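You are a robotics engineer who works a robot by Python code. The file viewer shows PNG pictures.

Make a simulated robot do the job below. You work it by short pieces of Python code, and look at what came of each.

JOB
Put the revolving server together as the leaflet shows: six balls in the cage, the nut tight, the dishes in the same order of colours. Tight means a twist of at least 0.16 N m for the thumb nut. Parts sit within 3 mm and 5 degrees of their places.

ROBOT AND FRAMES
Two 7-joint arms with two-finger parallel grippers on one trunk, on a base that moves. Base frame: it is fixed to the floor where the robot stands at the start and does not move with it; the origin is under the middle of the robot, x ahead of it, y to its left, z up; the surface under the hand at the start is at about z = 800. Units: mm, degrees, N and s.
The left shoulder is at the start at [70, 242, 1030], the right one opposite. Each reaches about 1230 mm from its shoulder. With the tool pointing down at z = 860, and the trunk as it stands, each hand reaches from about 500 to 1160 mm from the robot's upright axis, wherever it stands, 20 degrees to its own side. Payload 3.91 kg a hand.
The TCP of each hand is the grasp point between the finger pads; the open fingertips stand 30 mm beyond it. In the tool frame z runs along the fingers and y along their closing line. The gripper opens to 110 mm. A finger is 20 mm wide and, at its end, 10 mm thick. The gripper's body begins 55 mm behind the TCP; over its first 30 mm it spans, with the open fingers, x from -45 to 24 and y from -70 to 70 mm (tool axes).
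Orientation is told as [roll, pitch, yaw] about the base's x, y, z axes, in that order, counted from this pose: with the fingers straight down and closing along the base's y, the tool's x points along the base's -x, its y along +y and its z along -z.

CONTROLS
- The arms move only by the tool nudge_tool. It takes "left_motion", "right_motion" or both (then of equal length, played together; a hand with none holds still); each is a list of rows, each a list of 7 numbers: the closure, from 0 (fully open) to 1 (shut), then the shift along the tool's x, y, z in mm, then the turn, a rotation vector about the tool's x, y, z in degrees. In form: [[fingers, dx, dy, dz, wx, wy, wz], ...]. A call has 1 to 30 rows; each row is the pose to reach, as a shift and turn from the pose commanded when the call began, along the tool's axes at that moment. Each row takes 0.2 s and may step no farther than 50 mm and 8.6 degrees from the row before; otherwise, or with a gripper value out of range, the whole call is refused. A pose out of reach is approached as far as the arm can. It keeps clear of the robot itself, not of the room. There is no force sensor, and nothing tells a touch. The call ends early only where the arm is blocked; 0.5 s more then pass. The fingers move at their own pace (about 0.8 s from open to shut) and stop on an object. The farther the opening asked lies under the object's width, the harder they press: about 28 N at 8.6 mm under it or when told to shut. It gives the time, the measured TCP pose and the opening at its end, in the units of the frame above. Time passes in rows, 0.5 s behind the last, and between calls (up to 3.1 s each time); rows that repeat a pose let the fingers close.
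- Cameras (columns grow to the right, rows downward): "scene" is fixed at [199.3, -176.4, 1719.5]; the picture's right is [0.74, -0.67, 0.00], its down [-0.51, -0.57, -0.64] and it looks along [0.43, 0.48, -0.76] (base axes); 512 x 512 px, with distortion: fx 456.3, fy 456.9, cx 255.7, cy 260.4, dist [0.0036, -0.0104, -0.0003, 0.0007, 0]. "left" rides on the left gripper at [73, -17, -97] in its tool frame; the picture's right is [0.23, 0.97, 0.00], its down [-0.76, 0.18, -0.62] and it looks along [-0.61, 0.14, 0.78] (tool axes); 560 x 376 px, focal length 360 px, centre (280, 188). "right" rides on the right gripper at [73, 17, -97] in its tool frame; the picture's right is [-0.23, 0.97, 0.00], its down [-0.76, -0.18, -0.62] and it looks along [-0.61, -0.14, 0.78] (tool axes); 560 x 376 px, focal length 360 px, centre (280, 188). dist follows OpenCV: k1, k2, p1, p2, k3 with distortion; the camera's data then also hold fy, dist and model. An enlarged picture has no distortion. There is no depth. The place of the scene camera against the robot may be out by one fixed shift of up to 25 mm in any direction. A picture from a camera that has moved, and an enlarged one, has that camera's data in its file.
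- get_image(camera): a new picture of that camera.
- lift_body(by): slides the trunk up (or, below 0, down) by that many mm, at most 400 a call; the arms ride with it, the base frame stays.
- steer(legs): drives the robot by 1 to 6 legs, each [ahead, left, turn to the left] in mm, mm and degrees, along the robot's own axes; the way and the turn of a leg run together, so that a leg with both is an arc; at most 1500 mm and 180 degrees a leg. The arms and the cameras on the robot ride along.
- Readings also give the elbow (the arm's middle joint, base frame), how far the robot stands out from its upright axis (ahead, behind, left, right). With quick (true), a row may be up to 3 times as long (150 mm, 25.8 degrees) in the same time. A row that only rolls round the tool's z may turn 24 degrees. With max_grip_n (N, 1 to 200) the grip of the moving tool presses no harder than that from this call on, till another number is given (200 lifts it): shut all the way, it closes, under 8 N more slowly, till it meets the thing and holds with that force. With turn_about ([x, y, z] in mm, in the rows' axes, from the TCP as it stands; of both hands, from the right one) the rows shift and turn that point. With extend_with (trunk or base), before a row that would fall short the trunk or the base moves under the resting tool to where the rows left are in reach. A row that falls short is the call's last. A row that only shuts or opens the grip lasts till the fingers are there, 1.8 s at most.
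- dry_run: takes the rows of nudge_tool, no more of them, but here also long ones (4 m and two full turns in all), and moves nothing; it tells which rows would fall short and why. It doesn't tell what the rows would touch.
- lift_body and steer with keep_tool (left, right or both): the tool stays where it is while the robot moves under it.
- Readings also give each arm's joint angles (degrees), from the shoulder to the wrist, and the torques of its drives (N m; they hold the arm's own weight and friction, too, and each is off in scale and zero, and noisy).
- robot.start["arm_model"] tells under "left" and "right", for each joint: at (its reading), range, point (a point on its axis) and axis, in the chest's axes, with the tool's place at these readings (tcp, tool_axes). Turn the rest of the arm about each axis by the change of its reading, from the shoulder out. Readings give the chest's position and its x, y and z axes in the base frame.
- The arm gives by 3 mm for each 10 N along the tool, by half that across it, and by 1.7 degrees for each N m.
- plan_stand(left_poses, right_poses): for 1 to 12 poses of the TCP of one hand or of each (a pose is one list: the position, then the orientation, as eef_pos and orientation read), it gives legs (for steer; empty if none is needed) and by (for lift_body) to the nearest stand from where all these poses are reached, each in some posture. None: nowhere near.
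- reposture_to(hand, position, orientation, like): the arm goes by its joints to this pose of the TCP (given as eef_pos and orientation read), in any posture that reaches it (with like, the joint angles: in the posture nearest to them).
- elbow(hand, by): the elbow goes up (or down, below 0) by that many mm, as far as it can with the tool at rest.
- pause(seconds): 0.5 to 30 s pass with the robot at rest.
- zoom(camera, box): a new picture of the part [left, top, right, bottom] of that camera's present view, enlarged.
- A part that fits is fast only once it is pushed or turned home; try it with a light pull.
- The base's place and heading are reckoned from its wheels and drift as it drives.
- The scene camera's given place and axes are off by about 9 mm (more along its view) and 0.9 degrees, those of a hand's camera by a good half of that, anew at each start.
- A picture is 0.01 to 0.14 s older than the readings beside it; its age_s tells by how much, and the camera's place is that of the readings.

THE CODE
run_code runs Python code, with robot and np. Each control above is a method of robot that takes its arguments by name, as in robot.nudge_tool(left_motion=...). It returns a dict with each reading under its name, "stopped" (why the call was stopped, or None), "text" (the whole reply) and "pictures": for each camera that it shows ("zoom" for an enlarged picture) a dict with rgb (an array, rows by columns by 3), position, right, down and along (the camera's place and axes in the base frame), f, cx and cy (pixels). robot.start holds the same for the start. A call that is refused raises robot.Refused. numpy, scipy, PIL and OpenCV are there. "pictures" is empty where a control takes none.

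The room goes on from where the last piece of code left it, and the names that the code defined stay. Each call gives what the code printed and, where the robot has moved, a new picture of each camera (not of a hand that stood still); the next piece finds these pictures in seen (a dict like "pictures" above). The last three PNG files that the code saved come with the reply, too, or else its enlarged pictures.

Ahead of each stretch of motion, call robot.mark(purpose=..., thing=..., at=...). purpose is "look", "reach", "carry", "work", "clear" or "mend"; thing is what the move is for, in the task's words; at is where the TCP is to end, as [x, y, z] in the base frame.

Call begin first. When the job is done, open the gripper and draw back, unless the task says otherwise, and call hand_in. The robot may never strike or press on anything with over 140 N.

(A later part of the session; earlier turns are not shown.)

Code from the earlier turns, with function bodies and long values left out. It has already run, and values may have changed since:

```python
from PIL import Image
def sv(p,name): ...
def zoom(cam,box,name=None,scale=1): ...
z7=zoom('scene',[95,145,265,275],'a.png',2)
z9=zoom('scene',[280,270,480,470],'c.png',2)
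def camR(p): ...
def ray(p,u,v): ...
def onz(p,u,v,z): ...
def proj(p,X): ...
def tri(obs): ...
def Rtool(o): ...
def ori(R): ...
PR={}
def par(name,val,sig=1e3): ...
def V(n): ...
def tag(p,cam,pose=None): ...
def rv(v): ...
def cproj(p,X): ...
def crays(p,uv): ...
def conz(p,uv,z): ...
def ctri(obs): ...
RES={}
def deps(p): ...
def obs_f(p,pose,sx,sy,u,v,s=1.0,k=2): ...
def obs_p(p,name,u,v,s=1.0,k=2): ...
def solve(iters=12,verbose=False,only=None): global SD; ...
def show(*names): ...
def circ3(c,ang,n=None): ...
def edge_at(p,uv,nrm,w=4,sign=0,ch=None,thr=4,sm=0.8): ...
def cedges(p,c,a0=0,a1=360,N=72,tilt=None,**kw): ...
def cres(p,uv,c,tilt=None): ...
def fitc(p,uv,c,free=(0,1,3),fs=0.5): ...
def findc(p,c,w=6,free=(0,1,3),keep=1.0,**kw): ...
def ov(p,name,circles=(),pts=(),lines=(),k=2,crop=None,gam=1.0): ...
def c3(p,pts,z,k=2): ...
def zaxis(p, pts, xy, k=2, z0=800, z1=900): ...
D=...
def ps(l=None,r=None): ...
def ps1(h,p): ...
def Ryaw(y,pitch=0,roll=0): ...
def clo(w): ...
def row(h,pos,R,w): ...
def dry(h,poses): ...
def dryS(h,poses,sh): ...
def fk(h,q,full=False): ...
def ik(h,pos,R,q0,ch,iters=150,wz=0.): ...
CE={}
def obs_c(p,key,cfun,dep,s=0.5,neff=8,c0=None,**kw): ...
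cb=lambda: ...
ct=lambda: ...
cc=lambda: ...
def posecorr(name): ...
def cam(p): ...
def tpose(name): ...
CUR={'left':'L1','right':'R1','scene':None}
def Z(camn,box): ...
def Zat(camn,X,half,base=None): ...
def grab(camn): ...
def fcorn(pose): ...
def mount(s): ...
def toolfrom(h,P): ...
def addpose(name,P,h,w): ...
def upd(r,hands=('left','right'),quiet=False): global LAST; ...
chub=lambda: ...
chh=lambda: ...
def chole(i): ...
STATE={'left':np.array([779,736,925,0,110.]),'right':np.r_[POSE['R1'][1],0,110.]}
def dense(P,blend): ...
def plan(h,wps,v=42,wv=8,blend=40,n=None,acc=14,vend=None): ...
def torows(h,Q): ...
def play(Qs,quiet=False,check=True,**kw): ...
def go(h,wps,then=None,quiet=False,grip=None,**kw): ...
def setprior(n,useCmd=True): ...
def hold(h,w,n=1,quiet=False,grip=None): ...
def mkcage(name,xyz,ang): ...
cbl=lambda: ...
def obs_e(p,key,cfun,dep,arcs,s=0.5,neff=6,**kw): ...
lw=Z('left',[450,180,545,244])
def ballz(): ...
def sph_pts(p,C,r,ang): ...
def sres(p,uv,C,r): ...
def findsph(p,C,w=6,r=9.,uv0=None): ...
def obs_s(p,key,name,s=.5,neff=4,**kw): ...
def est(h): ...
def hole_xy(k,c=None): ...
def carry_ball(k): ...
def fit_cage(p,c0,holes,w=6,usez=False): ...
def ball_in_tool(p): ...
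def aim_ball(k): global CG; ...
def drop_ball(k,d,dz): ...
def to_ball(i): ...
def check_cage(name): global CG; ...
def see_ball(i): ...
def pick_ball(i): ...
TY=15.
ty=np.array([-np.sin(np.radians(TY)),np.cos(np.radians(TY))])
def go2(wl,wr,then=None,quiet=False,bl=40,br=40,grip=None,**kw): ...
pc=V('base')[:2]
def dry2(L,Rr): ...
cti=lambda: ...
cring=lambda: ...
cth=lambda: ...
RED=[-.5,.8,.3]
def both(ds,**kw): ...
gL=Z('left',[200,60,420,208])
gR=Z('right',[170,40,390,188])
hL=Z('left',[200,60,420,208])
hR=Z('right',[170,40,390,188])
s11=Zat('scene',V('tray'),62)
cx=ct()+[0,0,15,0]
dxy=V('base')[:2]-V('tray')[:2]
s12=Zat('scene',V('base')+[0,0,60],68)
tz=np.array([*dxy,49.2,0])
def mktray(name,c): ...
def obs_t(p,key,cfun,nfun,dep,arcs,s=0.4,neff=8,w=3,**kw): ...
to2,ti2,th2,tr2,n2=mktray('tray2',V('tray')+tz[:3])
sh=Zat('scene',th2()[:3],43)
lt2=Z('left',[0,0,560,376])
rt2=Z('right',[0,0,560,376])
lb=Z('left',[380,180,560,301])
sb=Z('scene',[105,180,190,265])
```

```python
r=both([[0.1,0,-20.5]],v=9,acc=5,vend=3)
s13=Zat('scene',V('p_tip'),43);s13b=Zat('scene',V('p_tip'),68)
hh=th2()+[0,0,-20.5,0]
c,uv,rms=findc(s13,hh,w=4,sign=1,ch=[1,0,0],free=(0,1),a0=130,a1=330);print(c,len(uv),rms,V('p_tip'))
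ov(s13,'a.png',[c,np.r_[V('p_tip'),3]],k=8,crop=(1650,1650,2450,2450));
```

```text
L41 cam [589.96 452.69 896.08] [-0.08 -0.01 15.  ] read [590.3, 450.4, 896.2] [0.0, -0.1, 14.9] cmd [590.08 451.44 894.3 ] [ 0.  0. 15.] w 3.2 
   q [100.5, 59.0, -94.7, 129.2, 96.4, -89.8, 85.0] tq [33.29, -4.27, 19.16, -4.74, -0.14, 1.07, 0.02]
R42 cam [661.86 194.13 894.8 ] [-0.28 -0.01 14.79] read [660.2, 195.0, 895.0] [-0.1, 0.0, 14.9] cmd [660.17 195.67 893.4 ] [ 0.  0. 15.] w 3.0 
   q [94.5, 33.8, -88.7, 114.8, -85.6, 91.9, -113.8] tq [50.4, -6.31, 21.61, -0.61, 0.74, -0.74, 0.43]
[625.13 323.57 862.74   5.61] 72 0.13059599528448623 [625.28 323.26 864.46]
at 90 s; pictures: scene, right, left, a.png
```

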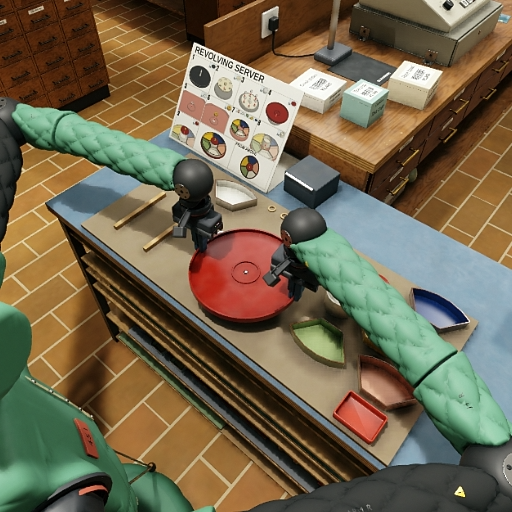

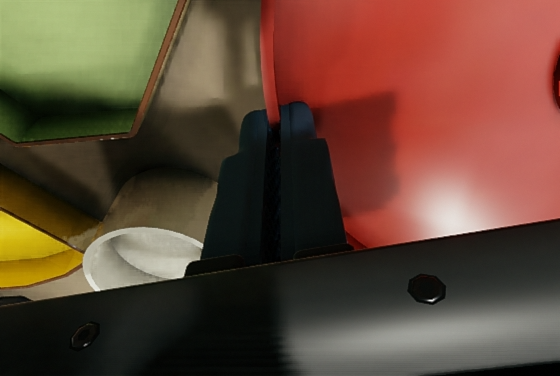

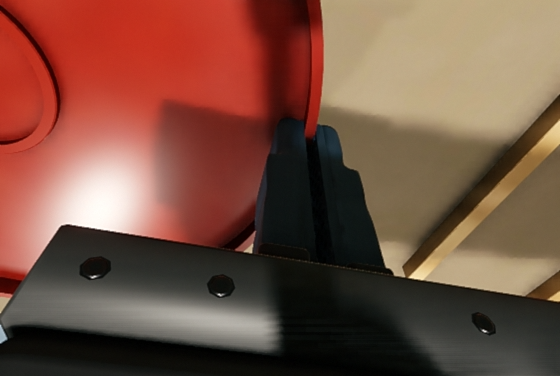

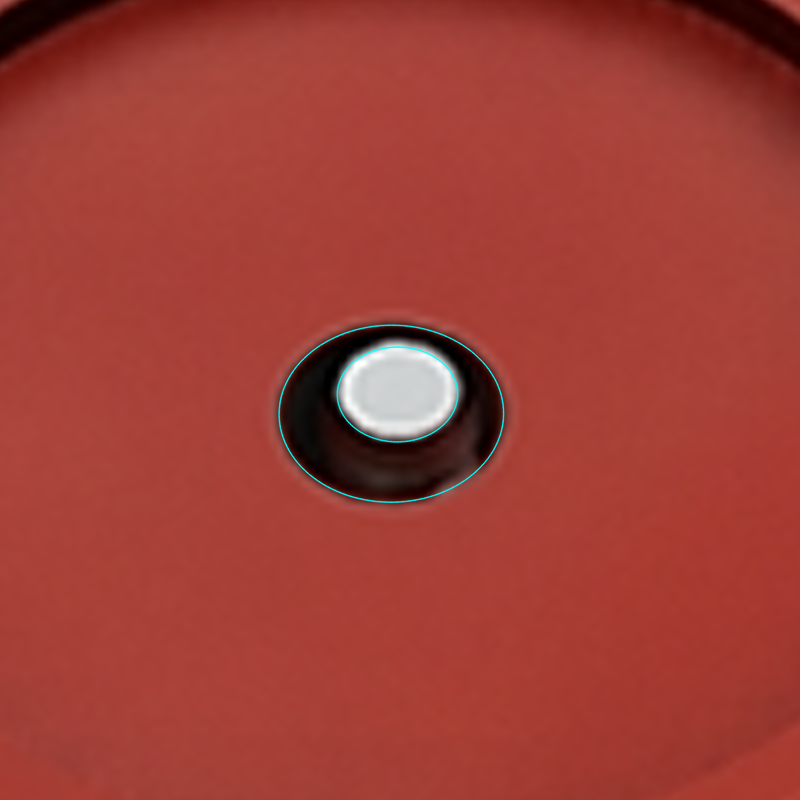

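```python
r=both([[0.25,-0.2,-2],[0.25,-0.2,-13.3]],v=5,acc=3,vend=2,blend=1)
s14=Zat('scene',V('p_tip'),43);s14b=Zat('scene',V('p_tip'),68)
def tray_z(p,z0):
    best=None
    c=np.r_[V('base')[:2],z0,V('tray_r')]
    for ww in(5,2.5):
        uv=np.vstack([cedges(p,c,a0=10,a1=90,N=30,w=ww,sign=1,ch=RED),cedges(p,c,a0=165,a1=270,N=40,w=ww,sign=-1,ch=[1,0,0],thr=1.5)]);c,r=fitc(p,uv,c,(2,))
    return c,r.std()
c,_=tray_z(s14b,859.4);print(c,_)
ov(s14,'a.png',[np.r_[c[:2],c[2]-9.76,5.6],np.r_[V('p_tip'),3]],k=8,crop=(1650,1650,2450,2450));ov(s14b,'b.png',[c]);
```

```text
L43 cam [590.48 451.85 882.49] [-0.07 -0.08 14.84] read [591.1, 449.5, 881.3] [0.0, -0.1, 14.8] cmd [590.33 451.24 881.  ] [ 0.  0. 15.] w 3.2 
   q [99.3, 59.0, -95.2, 129.3, 95.0, -89.0, 84.9] tq [32.11, -4.5, 19.54, -3.71, -0.55, 1.5, 0.04]
R44 cam [661.03 193.73 880.57] [-0.25  0.   14.83] read [660.7, 194.5, 883.0] [-0.2, 0.0, 14.8] cmd [660.42 195.47 880.1 ] [ 0.  0. 15.] w 3.0 
   q [93.6, 33.7, -89.2, 114.9, -86.7, 91.3, -113.6] tq [49.01, -6.3, 21.05, -0.7, 0.94, -1.09, 0.24]
[625.28 323.21 859.64 135.04] 0.22948635900869654
at 91 s; pictures: scene, right, left, a.png, b.png
```

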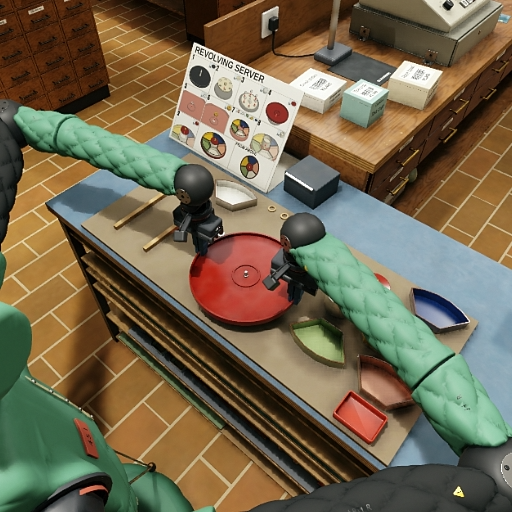

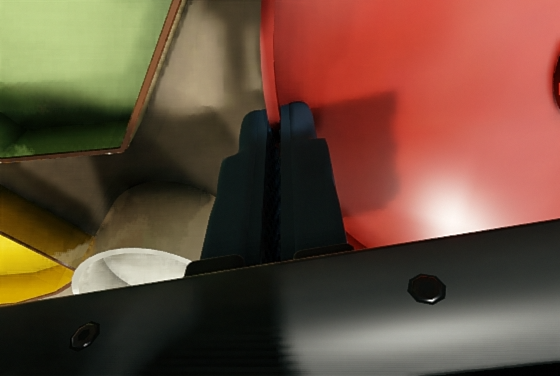

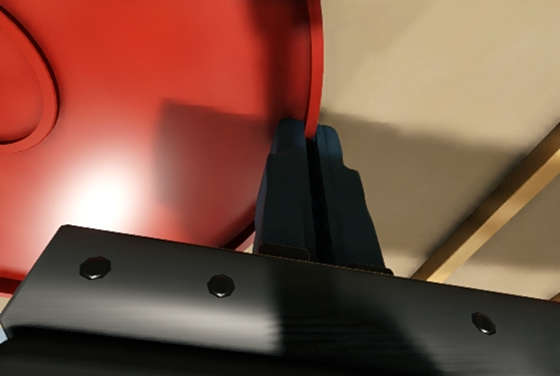

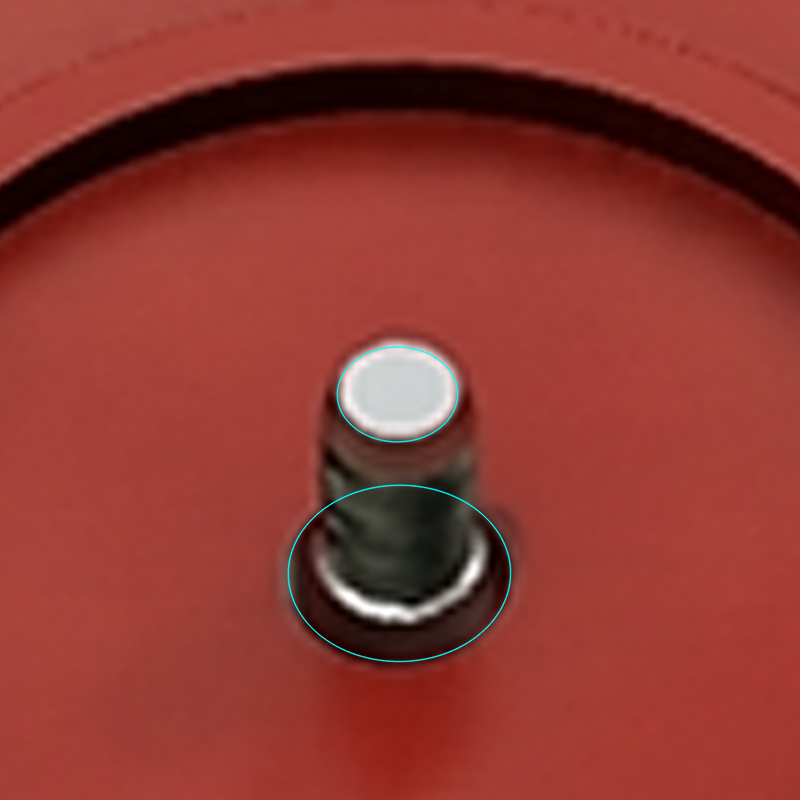

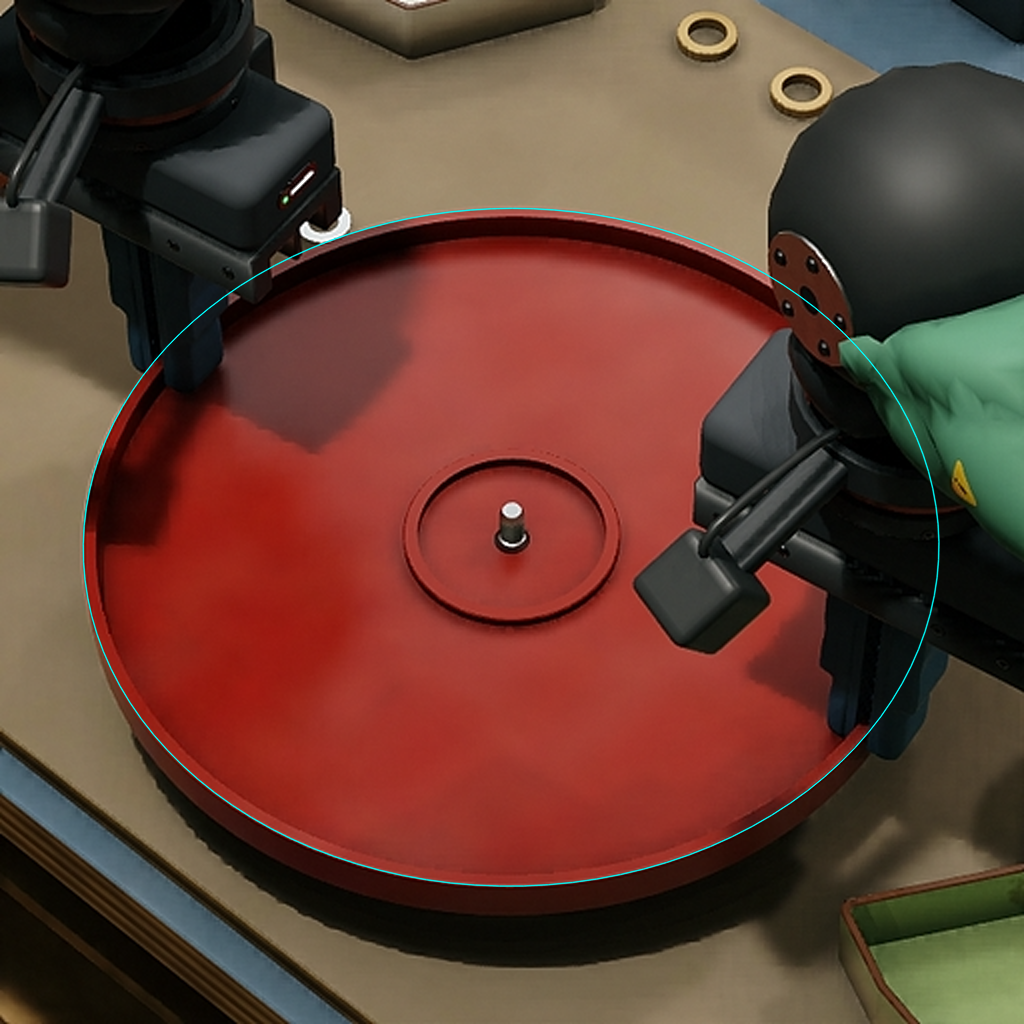

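```python
DC={k:conz(z9,np.array(v)/2,839.5)[:,:2] for k,v in D.items()}
DC['white']=conz(z7,np.array([(727,329),(722,434),(828,481),(978,442)])/2,839.5)[:,:2]
DP={}
for k,P in DC.items():
    mi=(P[1]+P[2])/2;mo=(P[0]+P[3])/2;u=(mo-mi)/np.linalg.norm(mo-mi);DP[k]=np.r_[mi+u*42,np.degrees(np.arctan2(u[1],u[0]))];print(k,DP[k],np.linalg.norm(P[1]-P[2]).round(1),np.linalg.norm(P[0]-P[3]).round(1),np.linalg.norm(mo-mi).round(1))
robot.mark(purpose='clear',thing='tray',at=STATE['left'][:3].tolist())
r=play({h:np.array([np.r_[STATE[h][:4],20]]) for h in('left','right')},quiet=True,check=False)
s15=Zat('scene',V('p_tip'),68);print('tray',tray_z(s15,859.4))
wv=V('p_washer');sl=STATE['left'].copy();sr=STATE['right'].copy();sp=DP['salmon']
robot.mark(purpose='reach',thing='washer',at=[wv[0],wv[1],841])
r=go2([[sl[0],sl[1],915,TY,21],[wv[0],wv[1],912,TY,32],[wv[0],wv[1],866,TY,32]],[[sr[0],sr[1],930,TY,22],[sp[0],sp[1],935,sp[2]-90,106],[sp[0],sp[1],915,sp[2]-90,106]],bl=[16,30],br=[22,15],v=42)
lw2=Zat('left',wv,60);ov(lw2,'a.png',[np.r_[wv,10],np.r_[wv,5.5]]);
```

```text
green [ 640.98   90.79 -173.25] 58.9 145.6 60.5
yellow [758.92   5.75   8.27] 60.0 144.7 61.0
salmon [660.52 -64.93   5.84] 60.3 145.7 59.6
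blue [892.97 -36.05   7.85] 58.1 145.0 60.2
white [798.88 577.69  14.12] 59.3 144.5 60.9
tray (array([625.28, 323.21, 859.19, 135.04]), np.float64(0.13877268918731023))
L47 cam [689.4  498.64 865.91] [ 0.1  -0.14 14.83] read [688.1, 497.1, 867.2] [0.1, -0.2, 14.9] cmd [688.68 497.14 866.  ] [ 0.  0. 15.] w 31.3 
   q [97.4, 58.1, -95.7, 116.4, 93.2, -88.6, 73.0] tq [33.76, -2.88, 20.05, -2.75, -0.16, 0.98, -0.08]
R48 cam [659.11 -66.1  915.59] [ -0.06   0.02 -84.32] read [660.4, -65.2, 917.5] [-0.1, 0.1, -84.4] cmd [660.52 -64.93 915.  ] [  0.     0.   -84.16] w 105.7 
   q [98.7, 60.2, -91.2, 119.4, -83.4, 93.2, -36.5] tq [39.32, -8.21, 19.19, -1.31, 0.56, -0.65, 0.34]
at 97 s; pictures: scene, right, left, a.png
```

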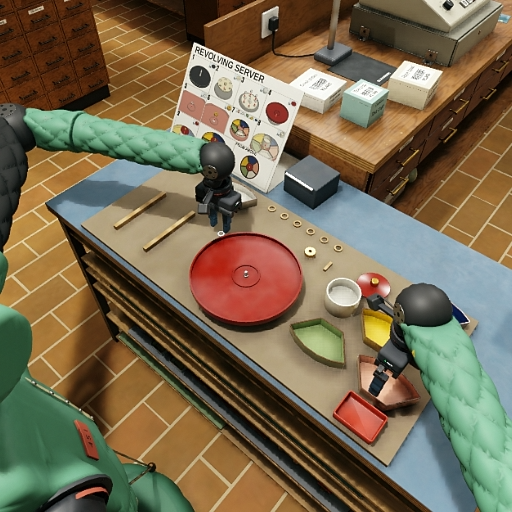

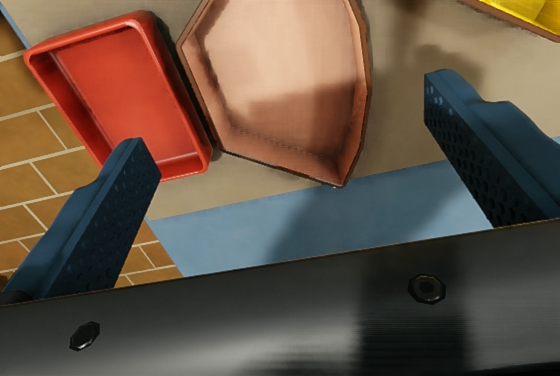

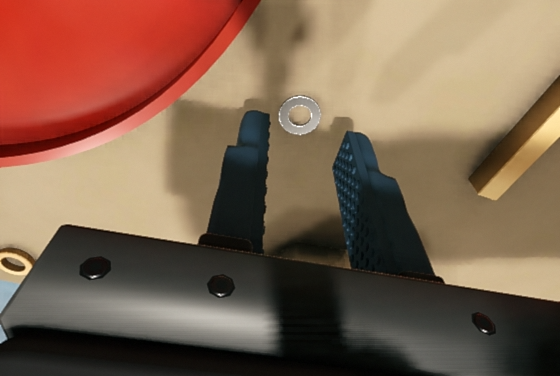

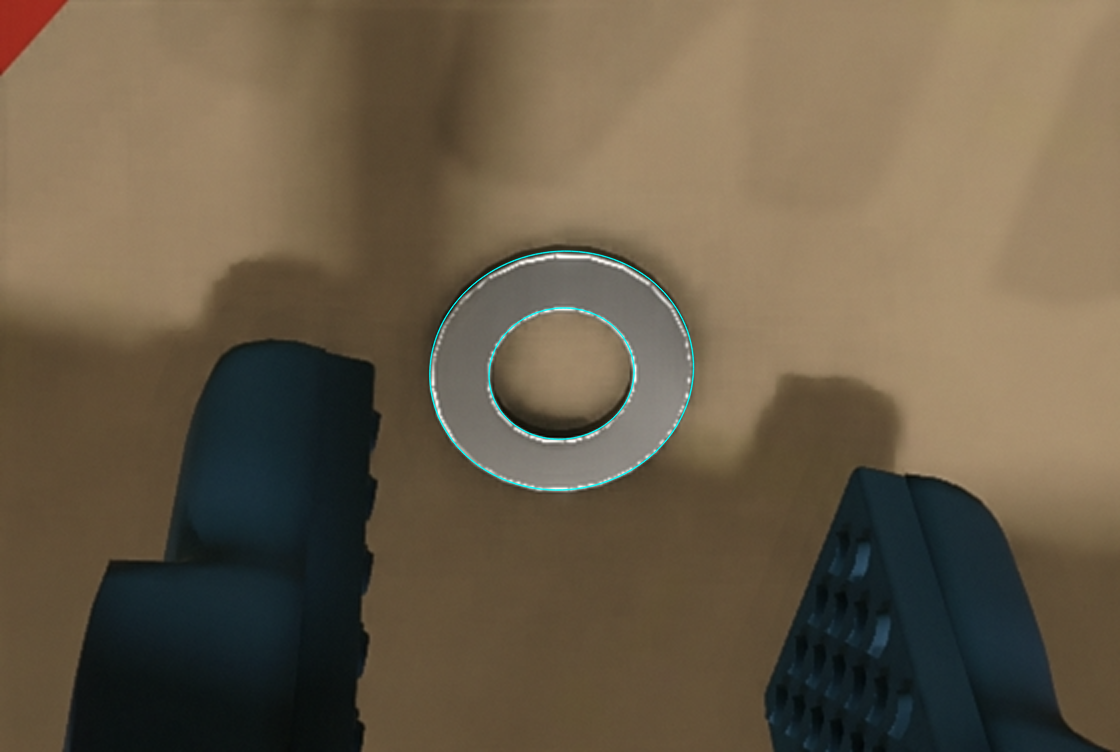

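```python
par('wash_r',[10,5.5],[.3,.3])
cwo=lambda:np.r_[V('p_washer'),V('wash_r')[0]];cwi=lambda:np.r_[V('p_washer'),V('wash_r')[1]]
obs_p(lw2,'p_washer',562,373,1.2)
to3,ti3,th3,tr3,n3=mktray('tray3',np.r_[V('base')[:2],859.2]);PR['tray3'][2][3:]=.001
s16=Zat('scene',V('p_tip'),68);lt3=Z('left',[0,0,280,188])
print(obs_t(s16,'t3o',to3,n3,['tray3','tray_r'],[(-40,135)],sign=1,ch=RED))
print(obs_t(s16,'t3o2',to3,n3,['tray3','tray_r'],[(165,290)],sign=-1,ch=[1,0,0],thr=1.5))
print(obs_t(lt3,'t3o_l',to3,n3,['tray3','tray_r'],[(10,80)],sign=1,ch=RED,w=4,neff=5))
RES['tray3_axis']=(['tray3','base'],lambda:(V('tray3')[:2]-V('base')[:2])/0.3)
s17=Zat('scene',V('p_washer')+[0,0,20],43)
solve();show('p_washer','tray3','base',CUR['left'],'fing')
R,t,w=est('left');print(t,ori(R),'washer in tool',R.T@(V('p_washer')-t))
wv=V('p_washer')
ov(lw,'a.png',[np.r_[wv,10],np.r_[wv[:2],wv[2]-2,10],np.r_[wv,5.5],np.r_[wv[:2],wv[2]-2,5.5]],k=4,crop=(700,350,1600,1050))
ov(s17,'b.png',[np.r_[wv,10],np.r_[wv[:2],wv[2]-2,10]],pts=[cproj(s17,list(fcorn(CUR['left']).values()))],k=4,crop=(600,600,1500,1500));
```

```text
(array([625.24, 323.29, 859.2 , 135.04]), 63, 0.1)
(array([625.23, 323.2 , 859.2 , 135.04]), 50, 0.05)
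(array([625.75, 323.1 , 859.2 , 135.04]), 14, 0.16)
p_washer [688.58 497.07 813.03] +- [0.33 0.29 0.59]
tray3 [625.28 323.23 859.25   0.     0.  ] +- [0.33 0.27 0.54 0.   0.  ]
base [625.3  323.2  823.63] +- [0.3  0.23 0.5 ]
L47 [-0.64 -1.15  0.15  0.04 -0.03 -0.02] +- [0.3  0.25 0.43 0.08 0.08 0.07]
fing [ 9.69 30.    0.8 ] +- [0.06 0.3  0.09]
[688.76 497.49 866.06] [ 0.13 -0.18 14.81] washer in tool [ 0.45 -0.48 53.02]
at 97 s; pictures: a.png, b.png
```

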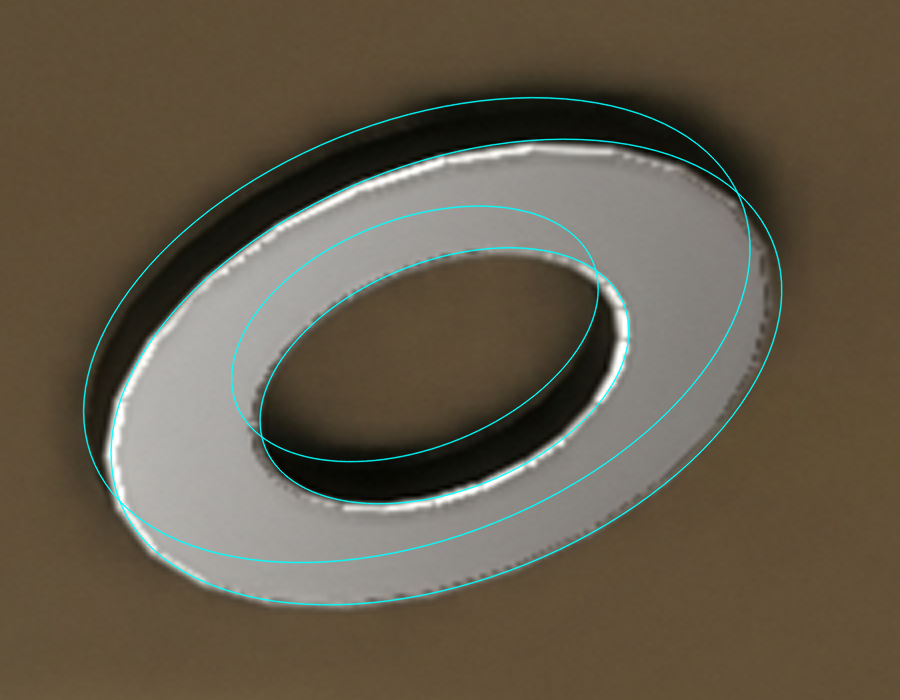

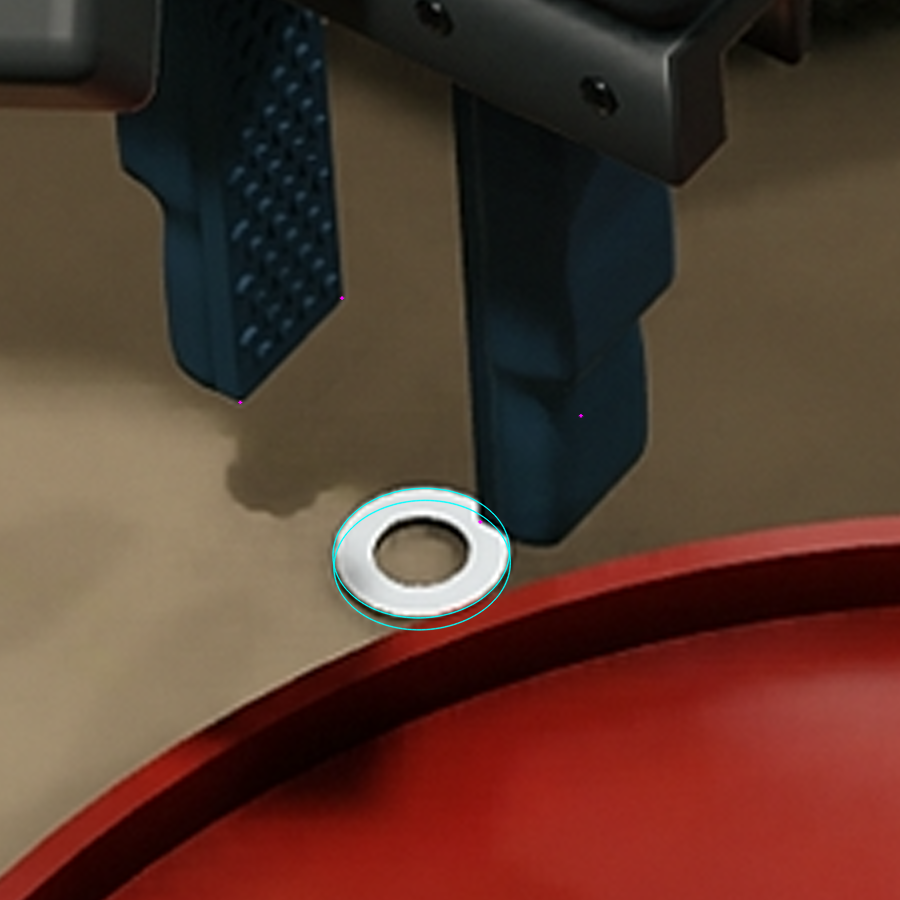

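```python
s=STATE['left'].copy();d=wv[:2]-(t+R@[0,0,30])[:2];x,y=s[:2]+d;print(d)
r=go('left',[[x,y,852,TY,29],[x,y,841.0,TY,27]],blend=5,v=12,acc=7,vend=3,then=14);setprior(CUR['left'])
lw3=Z('left',[245,95,365,176]);s18=Zat('scene',wv+[0,0,20],43)
ov(lw3,'a.png',[np.r_[wv,10]],pts=[cproj(lw3,list(fcorn(CUR['left']).values()))]);ov(s18,'b.png',[np.r_[wv,10]],pts=[cproj(s18,list(fcorn(CUR['left']).values()))],k=4,crop=(600,600,1500,1500));
```

```text
[-0.25 -0.51]
L49 cam [687.98 499.08 842.49] [-0.09 -0.01 14.83] read [688.1, 497.9, 841.4] [0.0, 0.1, 14.8] cmd [688.42 496.63 841.  ] [ 0.  0. 15.] w 17.9 
   q [95.6, 58.2, -96.2, 116.5, 91.6, -87.1, 73.0] tq [32.48, -1.12, 17.9, -4.23, -0.54, 0.73, -0.1]
at 99 s; pictures: scene, left, a.png, b.png
```

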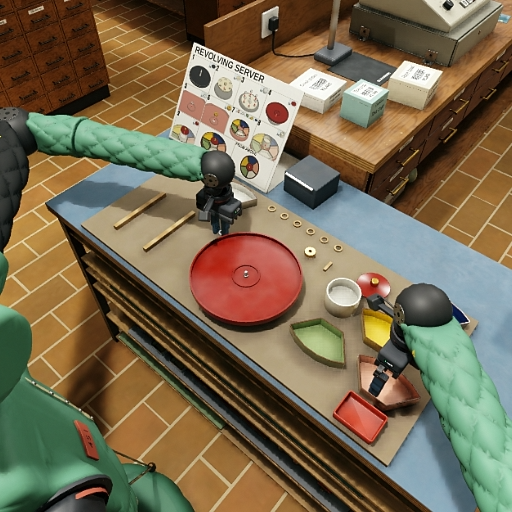

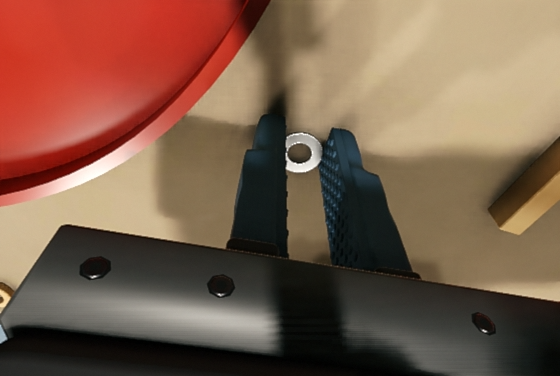

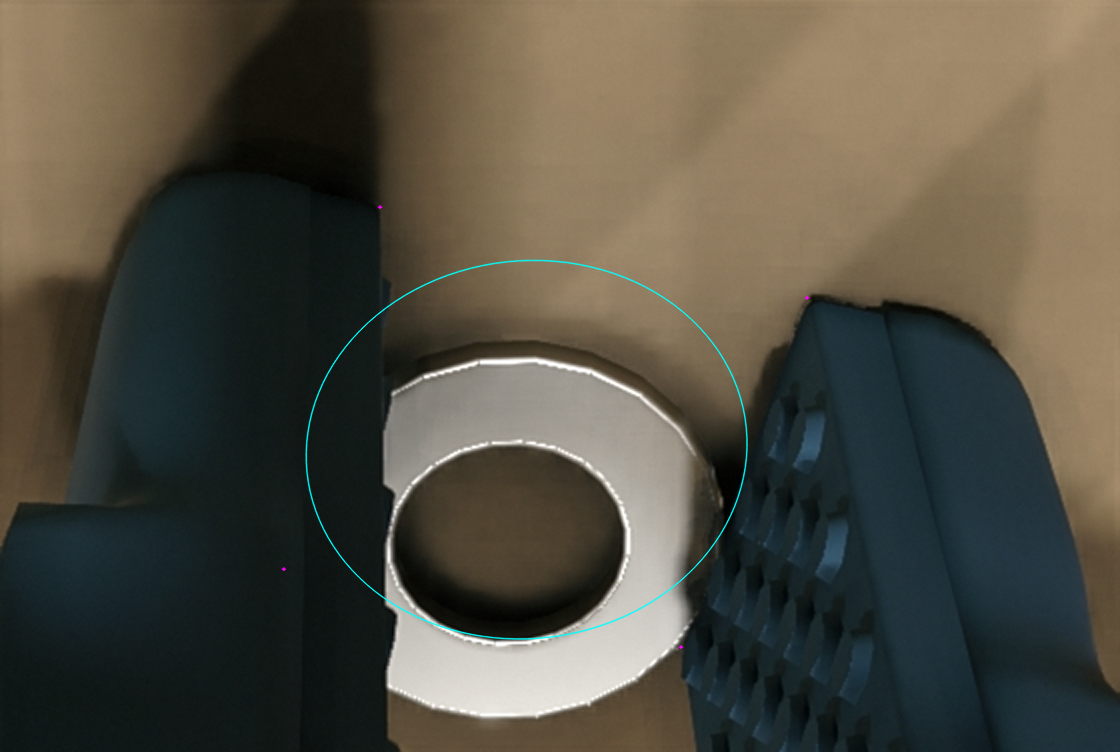

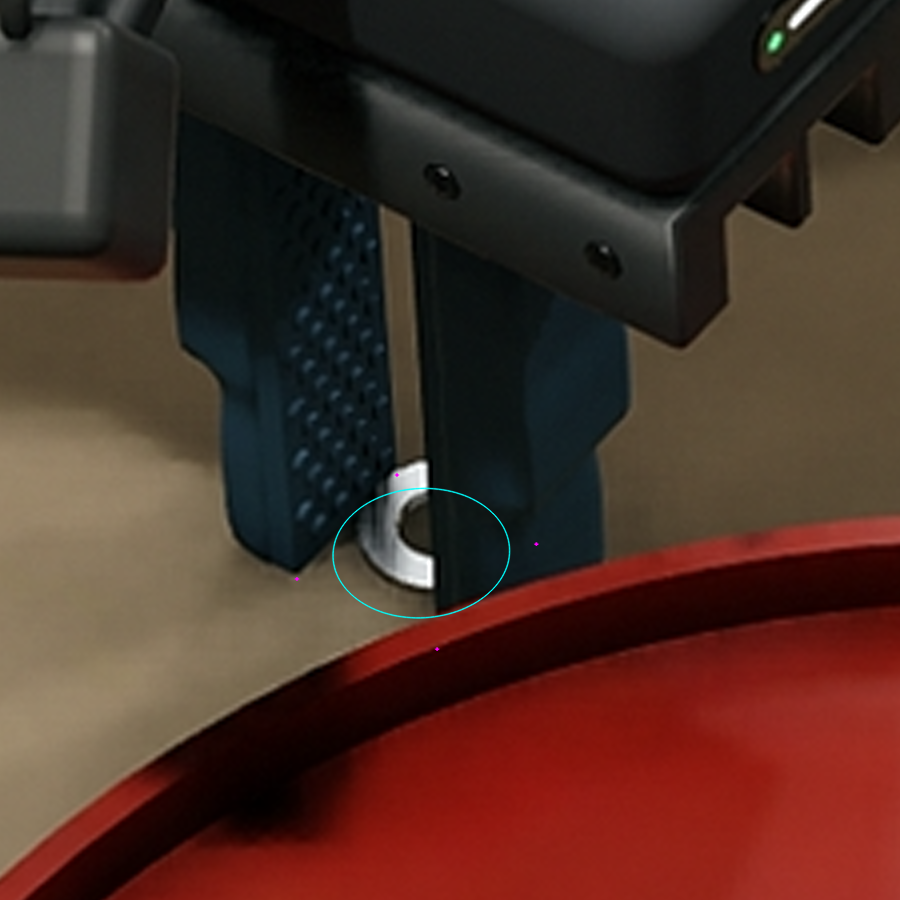

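```python
def held_circle(p,pose,x0,r,w=10,arcs=((0,360),),sign=0,free=(0,1,2),tilt=False,**kw):
    # circle fixed in the tool (level), fitted in world and told in tool axes
    R,t,_=tpose(pose);c=np.r_[t+R@np.array(x0,float),r]
    for ww in(w,4,2.5):
        uv=np.vstack([cedges(p,c,a0=a,a1=b,N=max(6,int((b-a)/4)),w=ww,sign=sign,**kw) for a,b in arcs]);c,rr=fitc(p,uv,c,free)
    return R.T@(c[:3]-t),c,uv[np.abs(rr)<1],rr
x,c,uv,rr=held_circle(lw3,CUR['left'],[-4,0,28.4],5.5,free=(0,1));print(x,len(uv))
robot.mark(purpose='carry',thing='washer',at=[625,323,880])
s=STATE['left'].copy()
r=go('left',[s+[0,0,12,0,0]],v=10,acc=6);setprior(CUR['left'])
lw4=Z('left',[245,105,365,186]);s19=Zat('scene',wv+[0,0,20],43)
x,c,uv,rr=held_circle(lw4,CUR['left'],[-4,0,28.4],5.5,free=(0,1));print(x,len(uv))
ov(lw4,'a.png',[c,np.r_[c[:3],10]]);ov(s19,'b.png',[np.r_[c[:3],10]],pts=[cproj(s19,list(fcorn(CUR['left']).values()))],k=4,crop=(600,600,1500,1500));
```

```text
[-5.05 -0.21 28.4 ] 52
L50 cam [687.89 497.62 854.82] [ 0.04 -0.01 14.86] read [686.7, 495.7, 853.8] [0.0, 0.1, 14.8] cmd [688.42 496.63 853.  ] [ 0.  0. 15.] w 17.9 
   q [96.1, 58.1, -95.6, 116.5, 92.3, -88.0, 73.1] tq [34.8, -2.75, 19.45, -2.84, -0.11, 0.85, -0.13]
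[-5.05 -0.17 28.4 ] 61
at 100 s; pictures: scene, left, a.png, b.png
```

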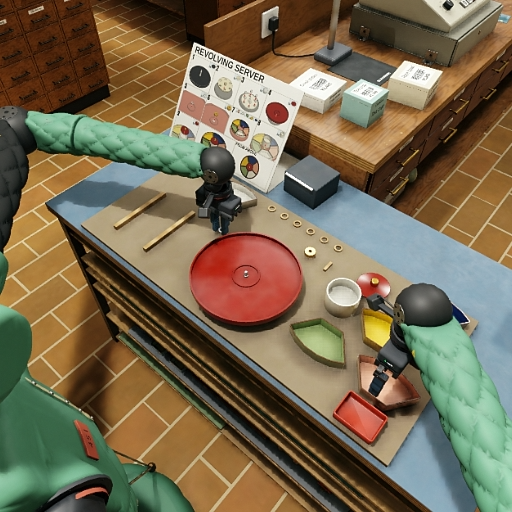

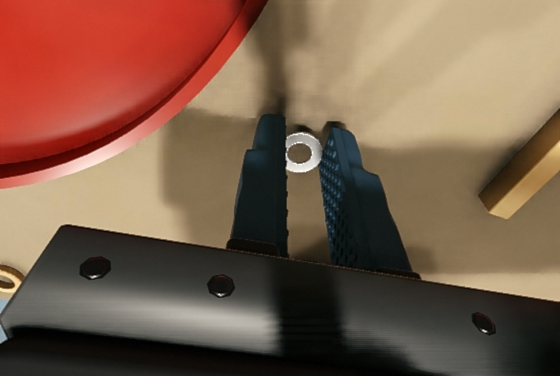

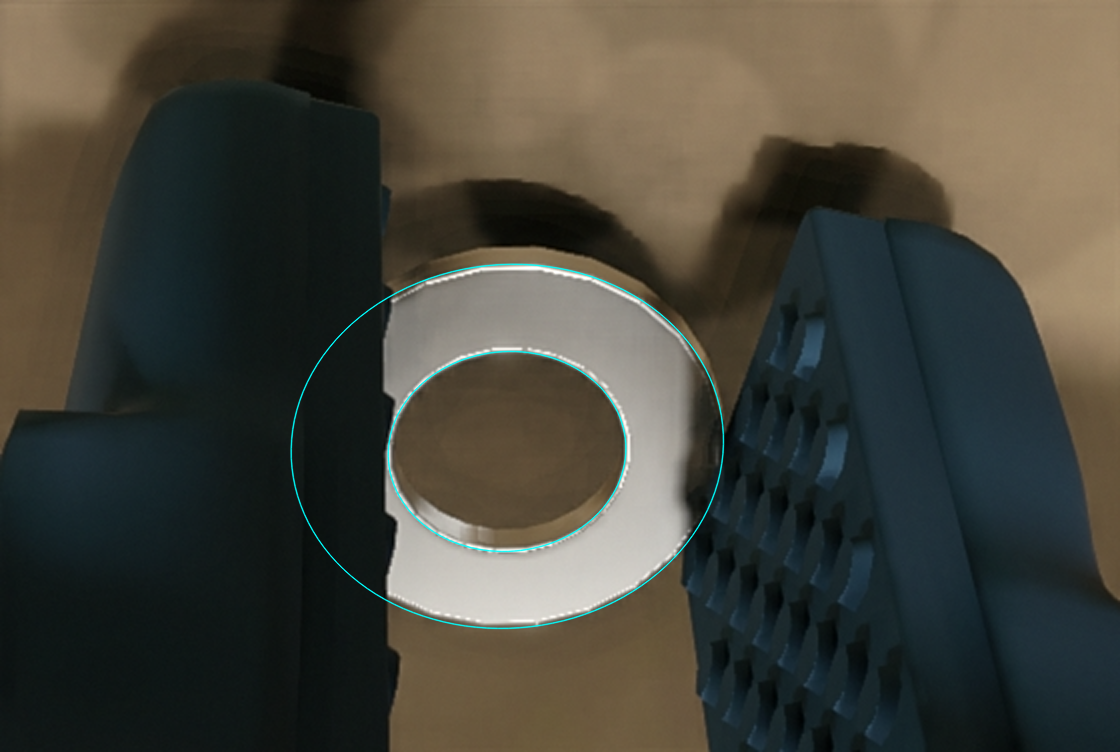

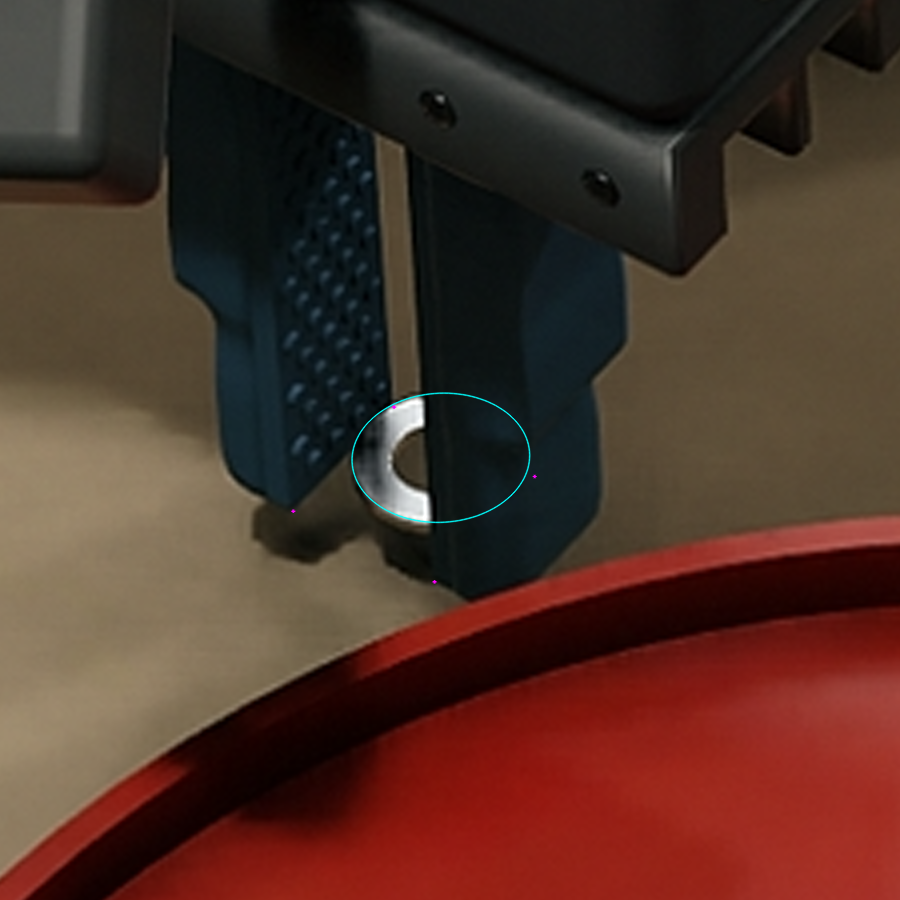

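```python
WT=np.array([-5.05,-.19,28.4]);px=V('base')[:2]-(Ryaw(TY)@WT)[:2];s=STATE['left'].copy()
r=go('left',[[s[0],s[1],912,TY,14],[*px,912,TY,14],[*px,899,TY,14]],blend=[25,10],v=36,acc=11);setprior(CUR['left'])
lw5=Z('left',[235,75,375,169]);s20=Zat('scene',V('p_tip'),43);lt4=Z('left',[0,0,560,376])
x,c,uv,rr=held_circle(lw5,CUR['left'],WT,5.5,free=(0,1),w=5);print(x,c,len(uv))
tr3i=lambda:np.r_[tr3()[:3],V('tring')[2]]
ov(lw5,'a.png',[c,np.r_[V('p_tip'),3],th3()]);ov(s20,'b.png',[c,np.r_[c[:3],10],np.r_[V('p_tip'),3]],pts=[cproj(s20,list(fcorn(CUR['left']).values()))],k=4,crop=(600,500,1500,1400));ov(lt4,'c.png',[to3(),ti3(),tr3(),tr3i()]);
```

```text
L51 cam [620.77 321.34 901.21] [ 0.03 -0.   14.89] read [620.3, 322.8, 898.1] [0.1, 0.1, 14.9] cmd [620.37 322.08 899.  ] [ 0.  0. 15.] w 17.9 
   q [99.2, 43.4, -93.4, 122.9, 96.8, -88.8, 94.2] tq [37.02, -2.42, 19.34, -4.1, -0.24, 1.0, -0.06]
[-5.08 -0.2  28.4 ] [625.38 323.22 870.92   5.5 ] 60
at 102 s; pictures: scene, left, a.png, b.png, c.png
```

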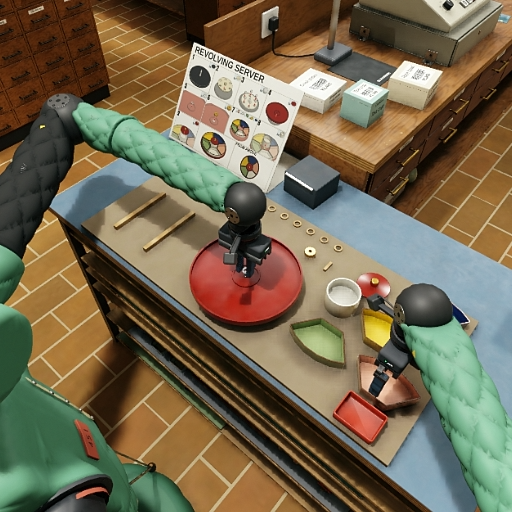

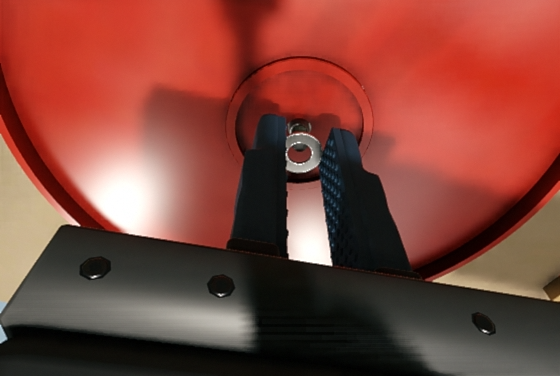

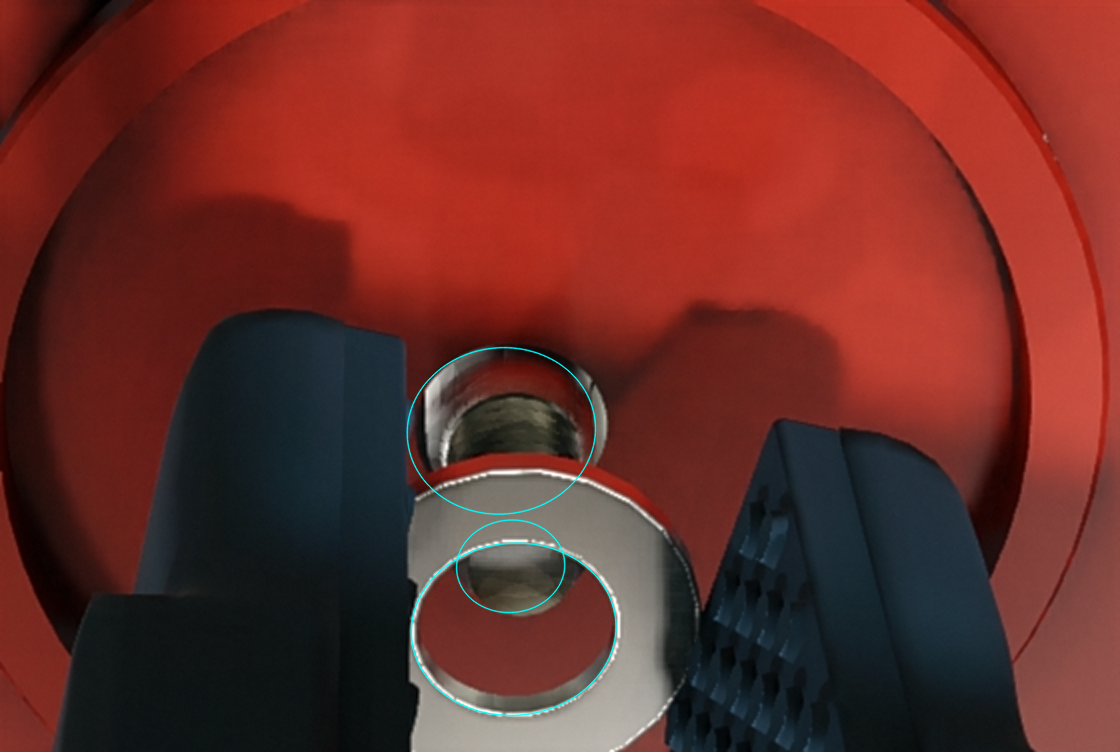

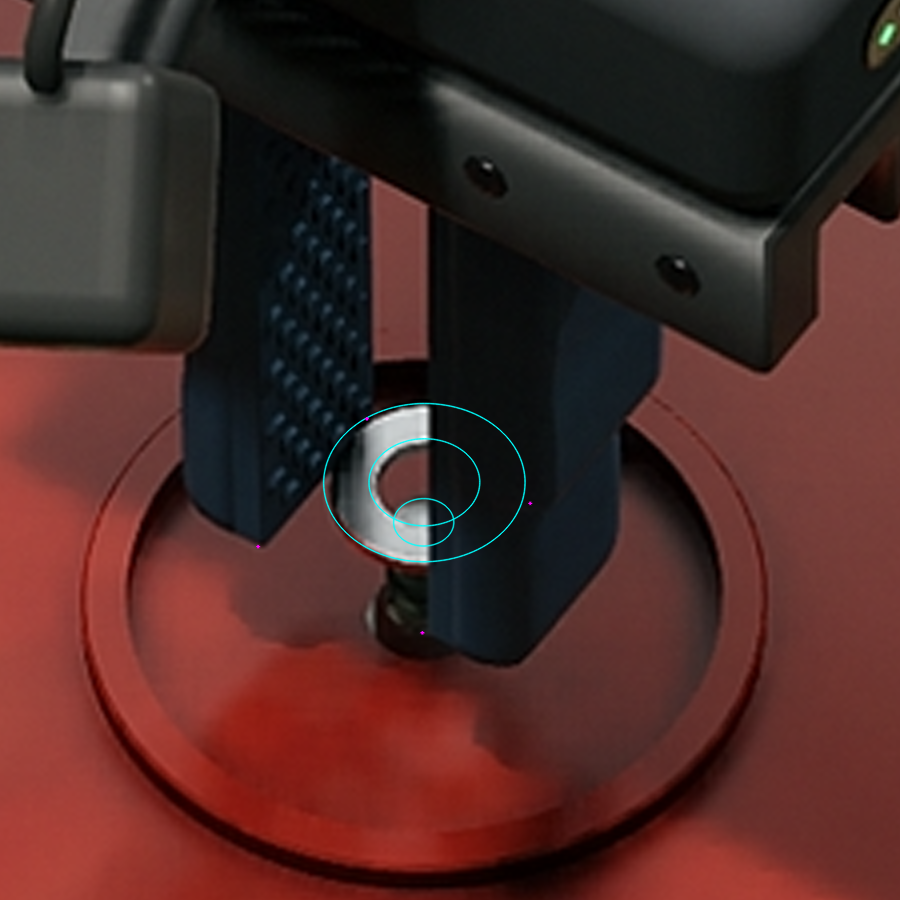

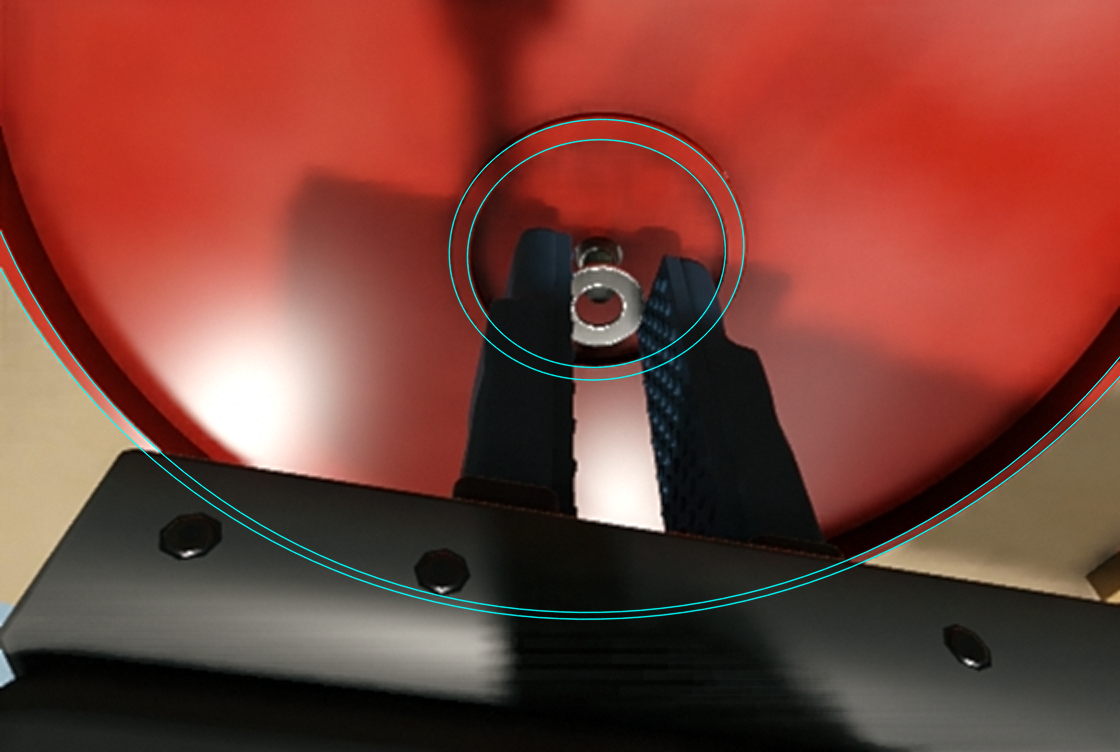

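```python
s=STATE['left'].copy();d=(Ryaw(TY)@[0,.6,0])[:2];x,y=s[:2]+d
r=go('left',[[x,y,896,TY,14],[x,y,883.5,TY,14]],blend=1.5,v=6,acc=4,vend=3);setprior(CUR['left'])
lw6=Z('left',[255,115,355,182]);s21=Zat('scene',V('p_tip'),43)
x,c,uv,rr=held_circle(lw6,CUR['left'],WT,5.5,free=(0,1),w=5,arcs=((100,300),));print(x,c,len(uv))
ov(lw6,'a.png',[c,np.r_[V('p_tip'),3]]);ov(s21,'b.png',[c,np.r_[c[:3],10],np.r_[V('p_tip'),3]],k=8,crop=(1650,1650,2450,2450));
```

```text
L52 cam [622.1  324.94 885.5 ] [ 0.02 -0.08 14.88] read [620.8, 323.2, 883.6] [0.1, 0.1, 14.8] cmd [620.22 322.66 883.5 ] [ 0.  0. 15.] w 17.9 
   q [98.2, 43.6, -93.9, 123.1, 95.4, -88.1, 94.2] tq [37.89, -1.77, 19.14, -3.87, -0.3, 0.99, -0.1]
[-5.14 -0.13 28.4 ] [625.82 324.58 855.62   5.5 ] 31
at 104 s; pictures: scene, left, a.png, b.png
```

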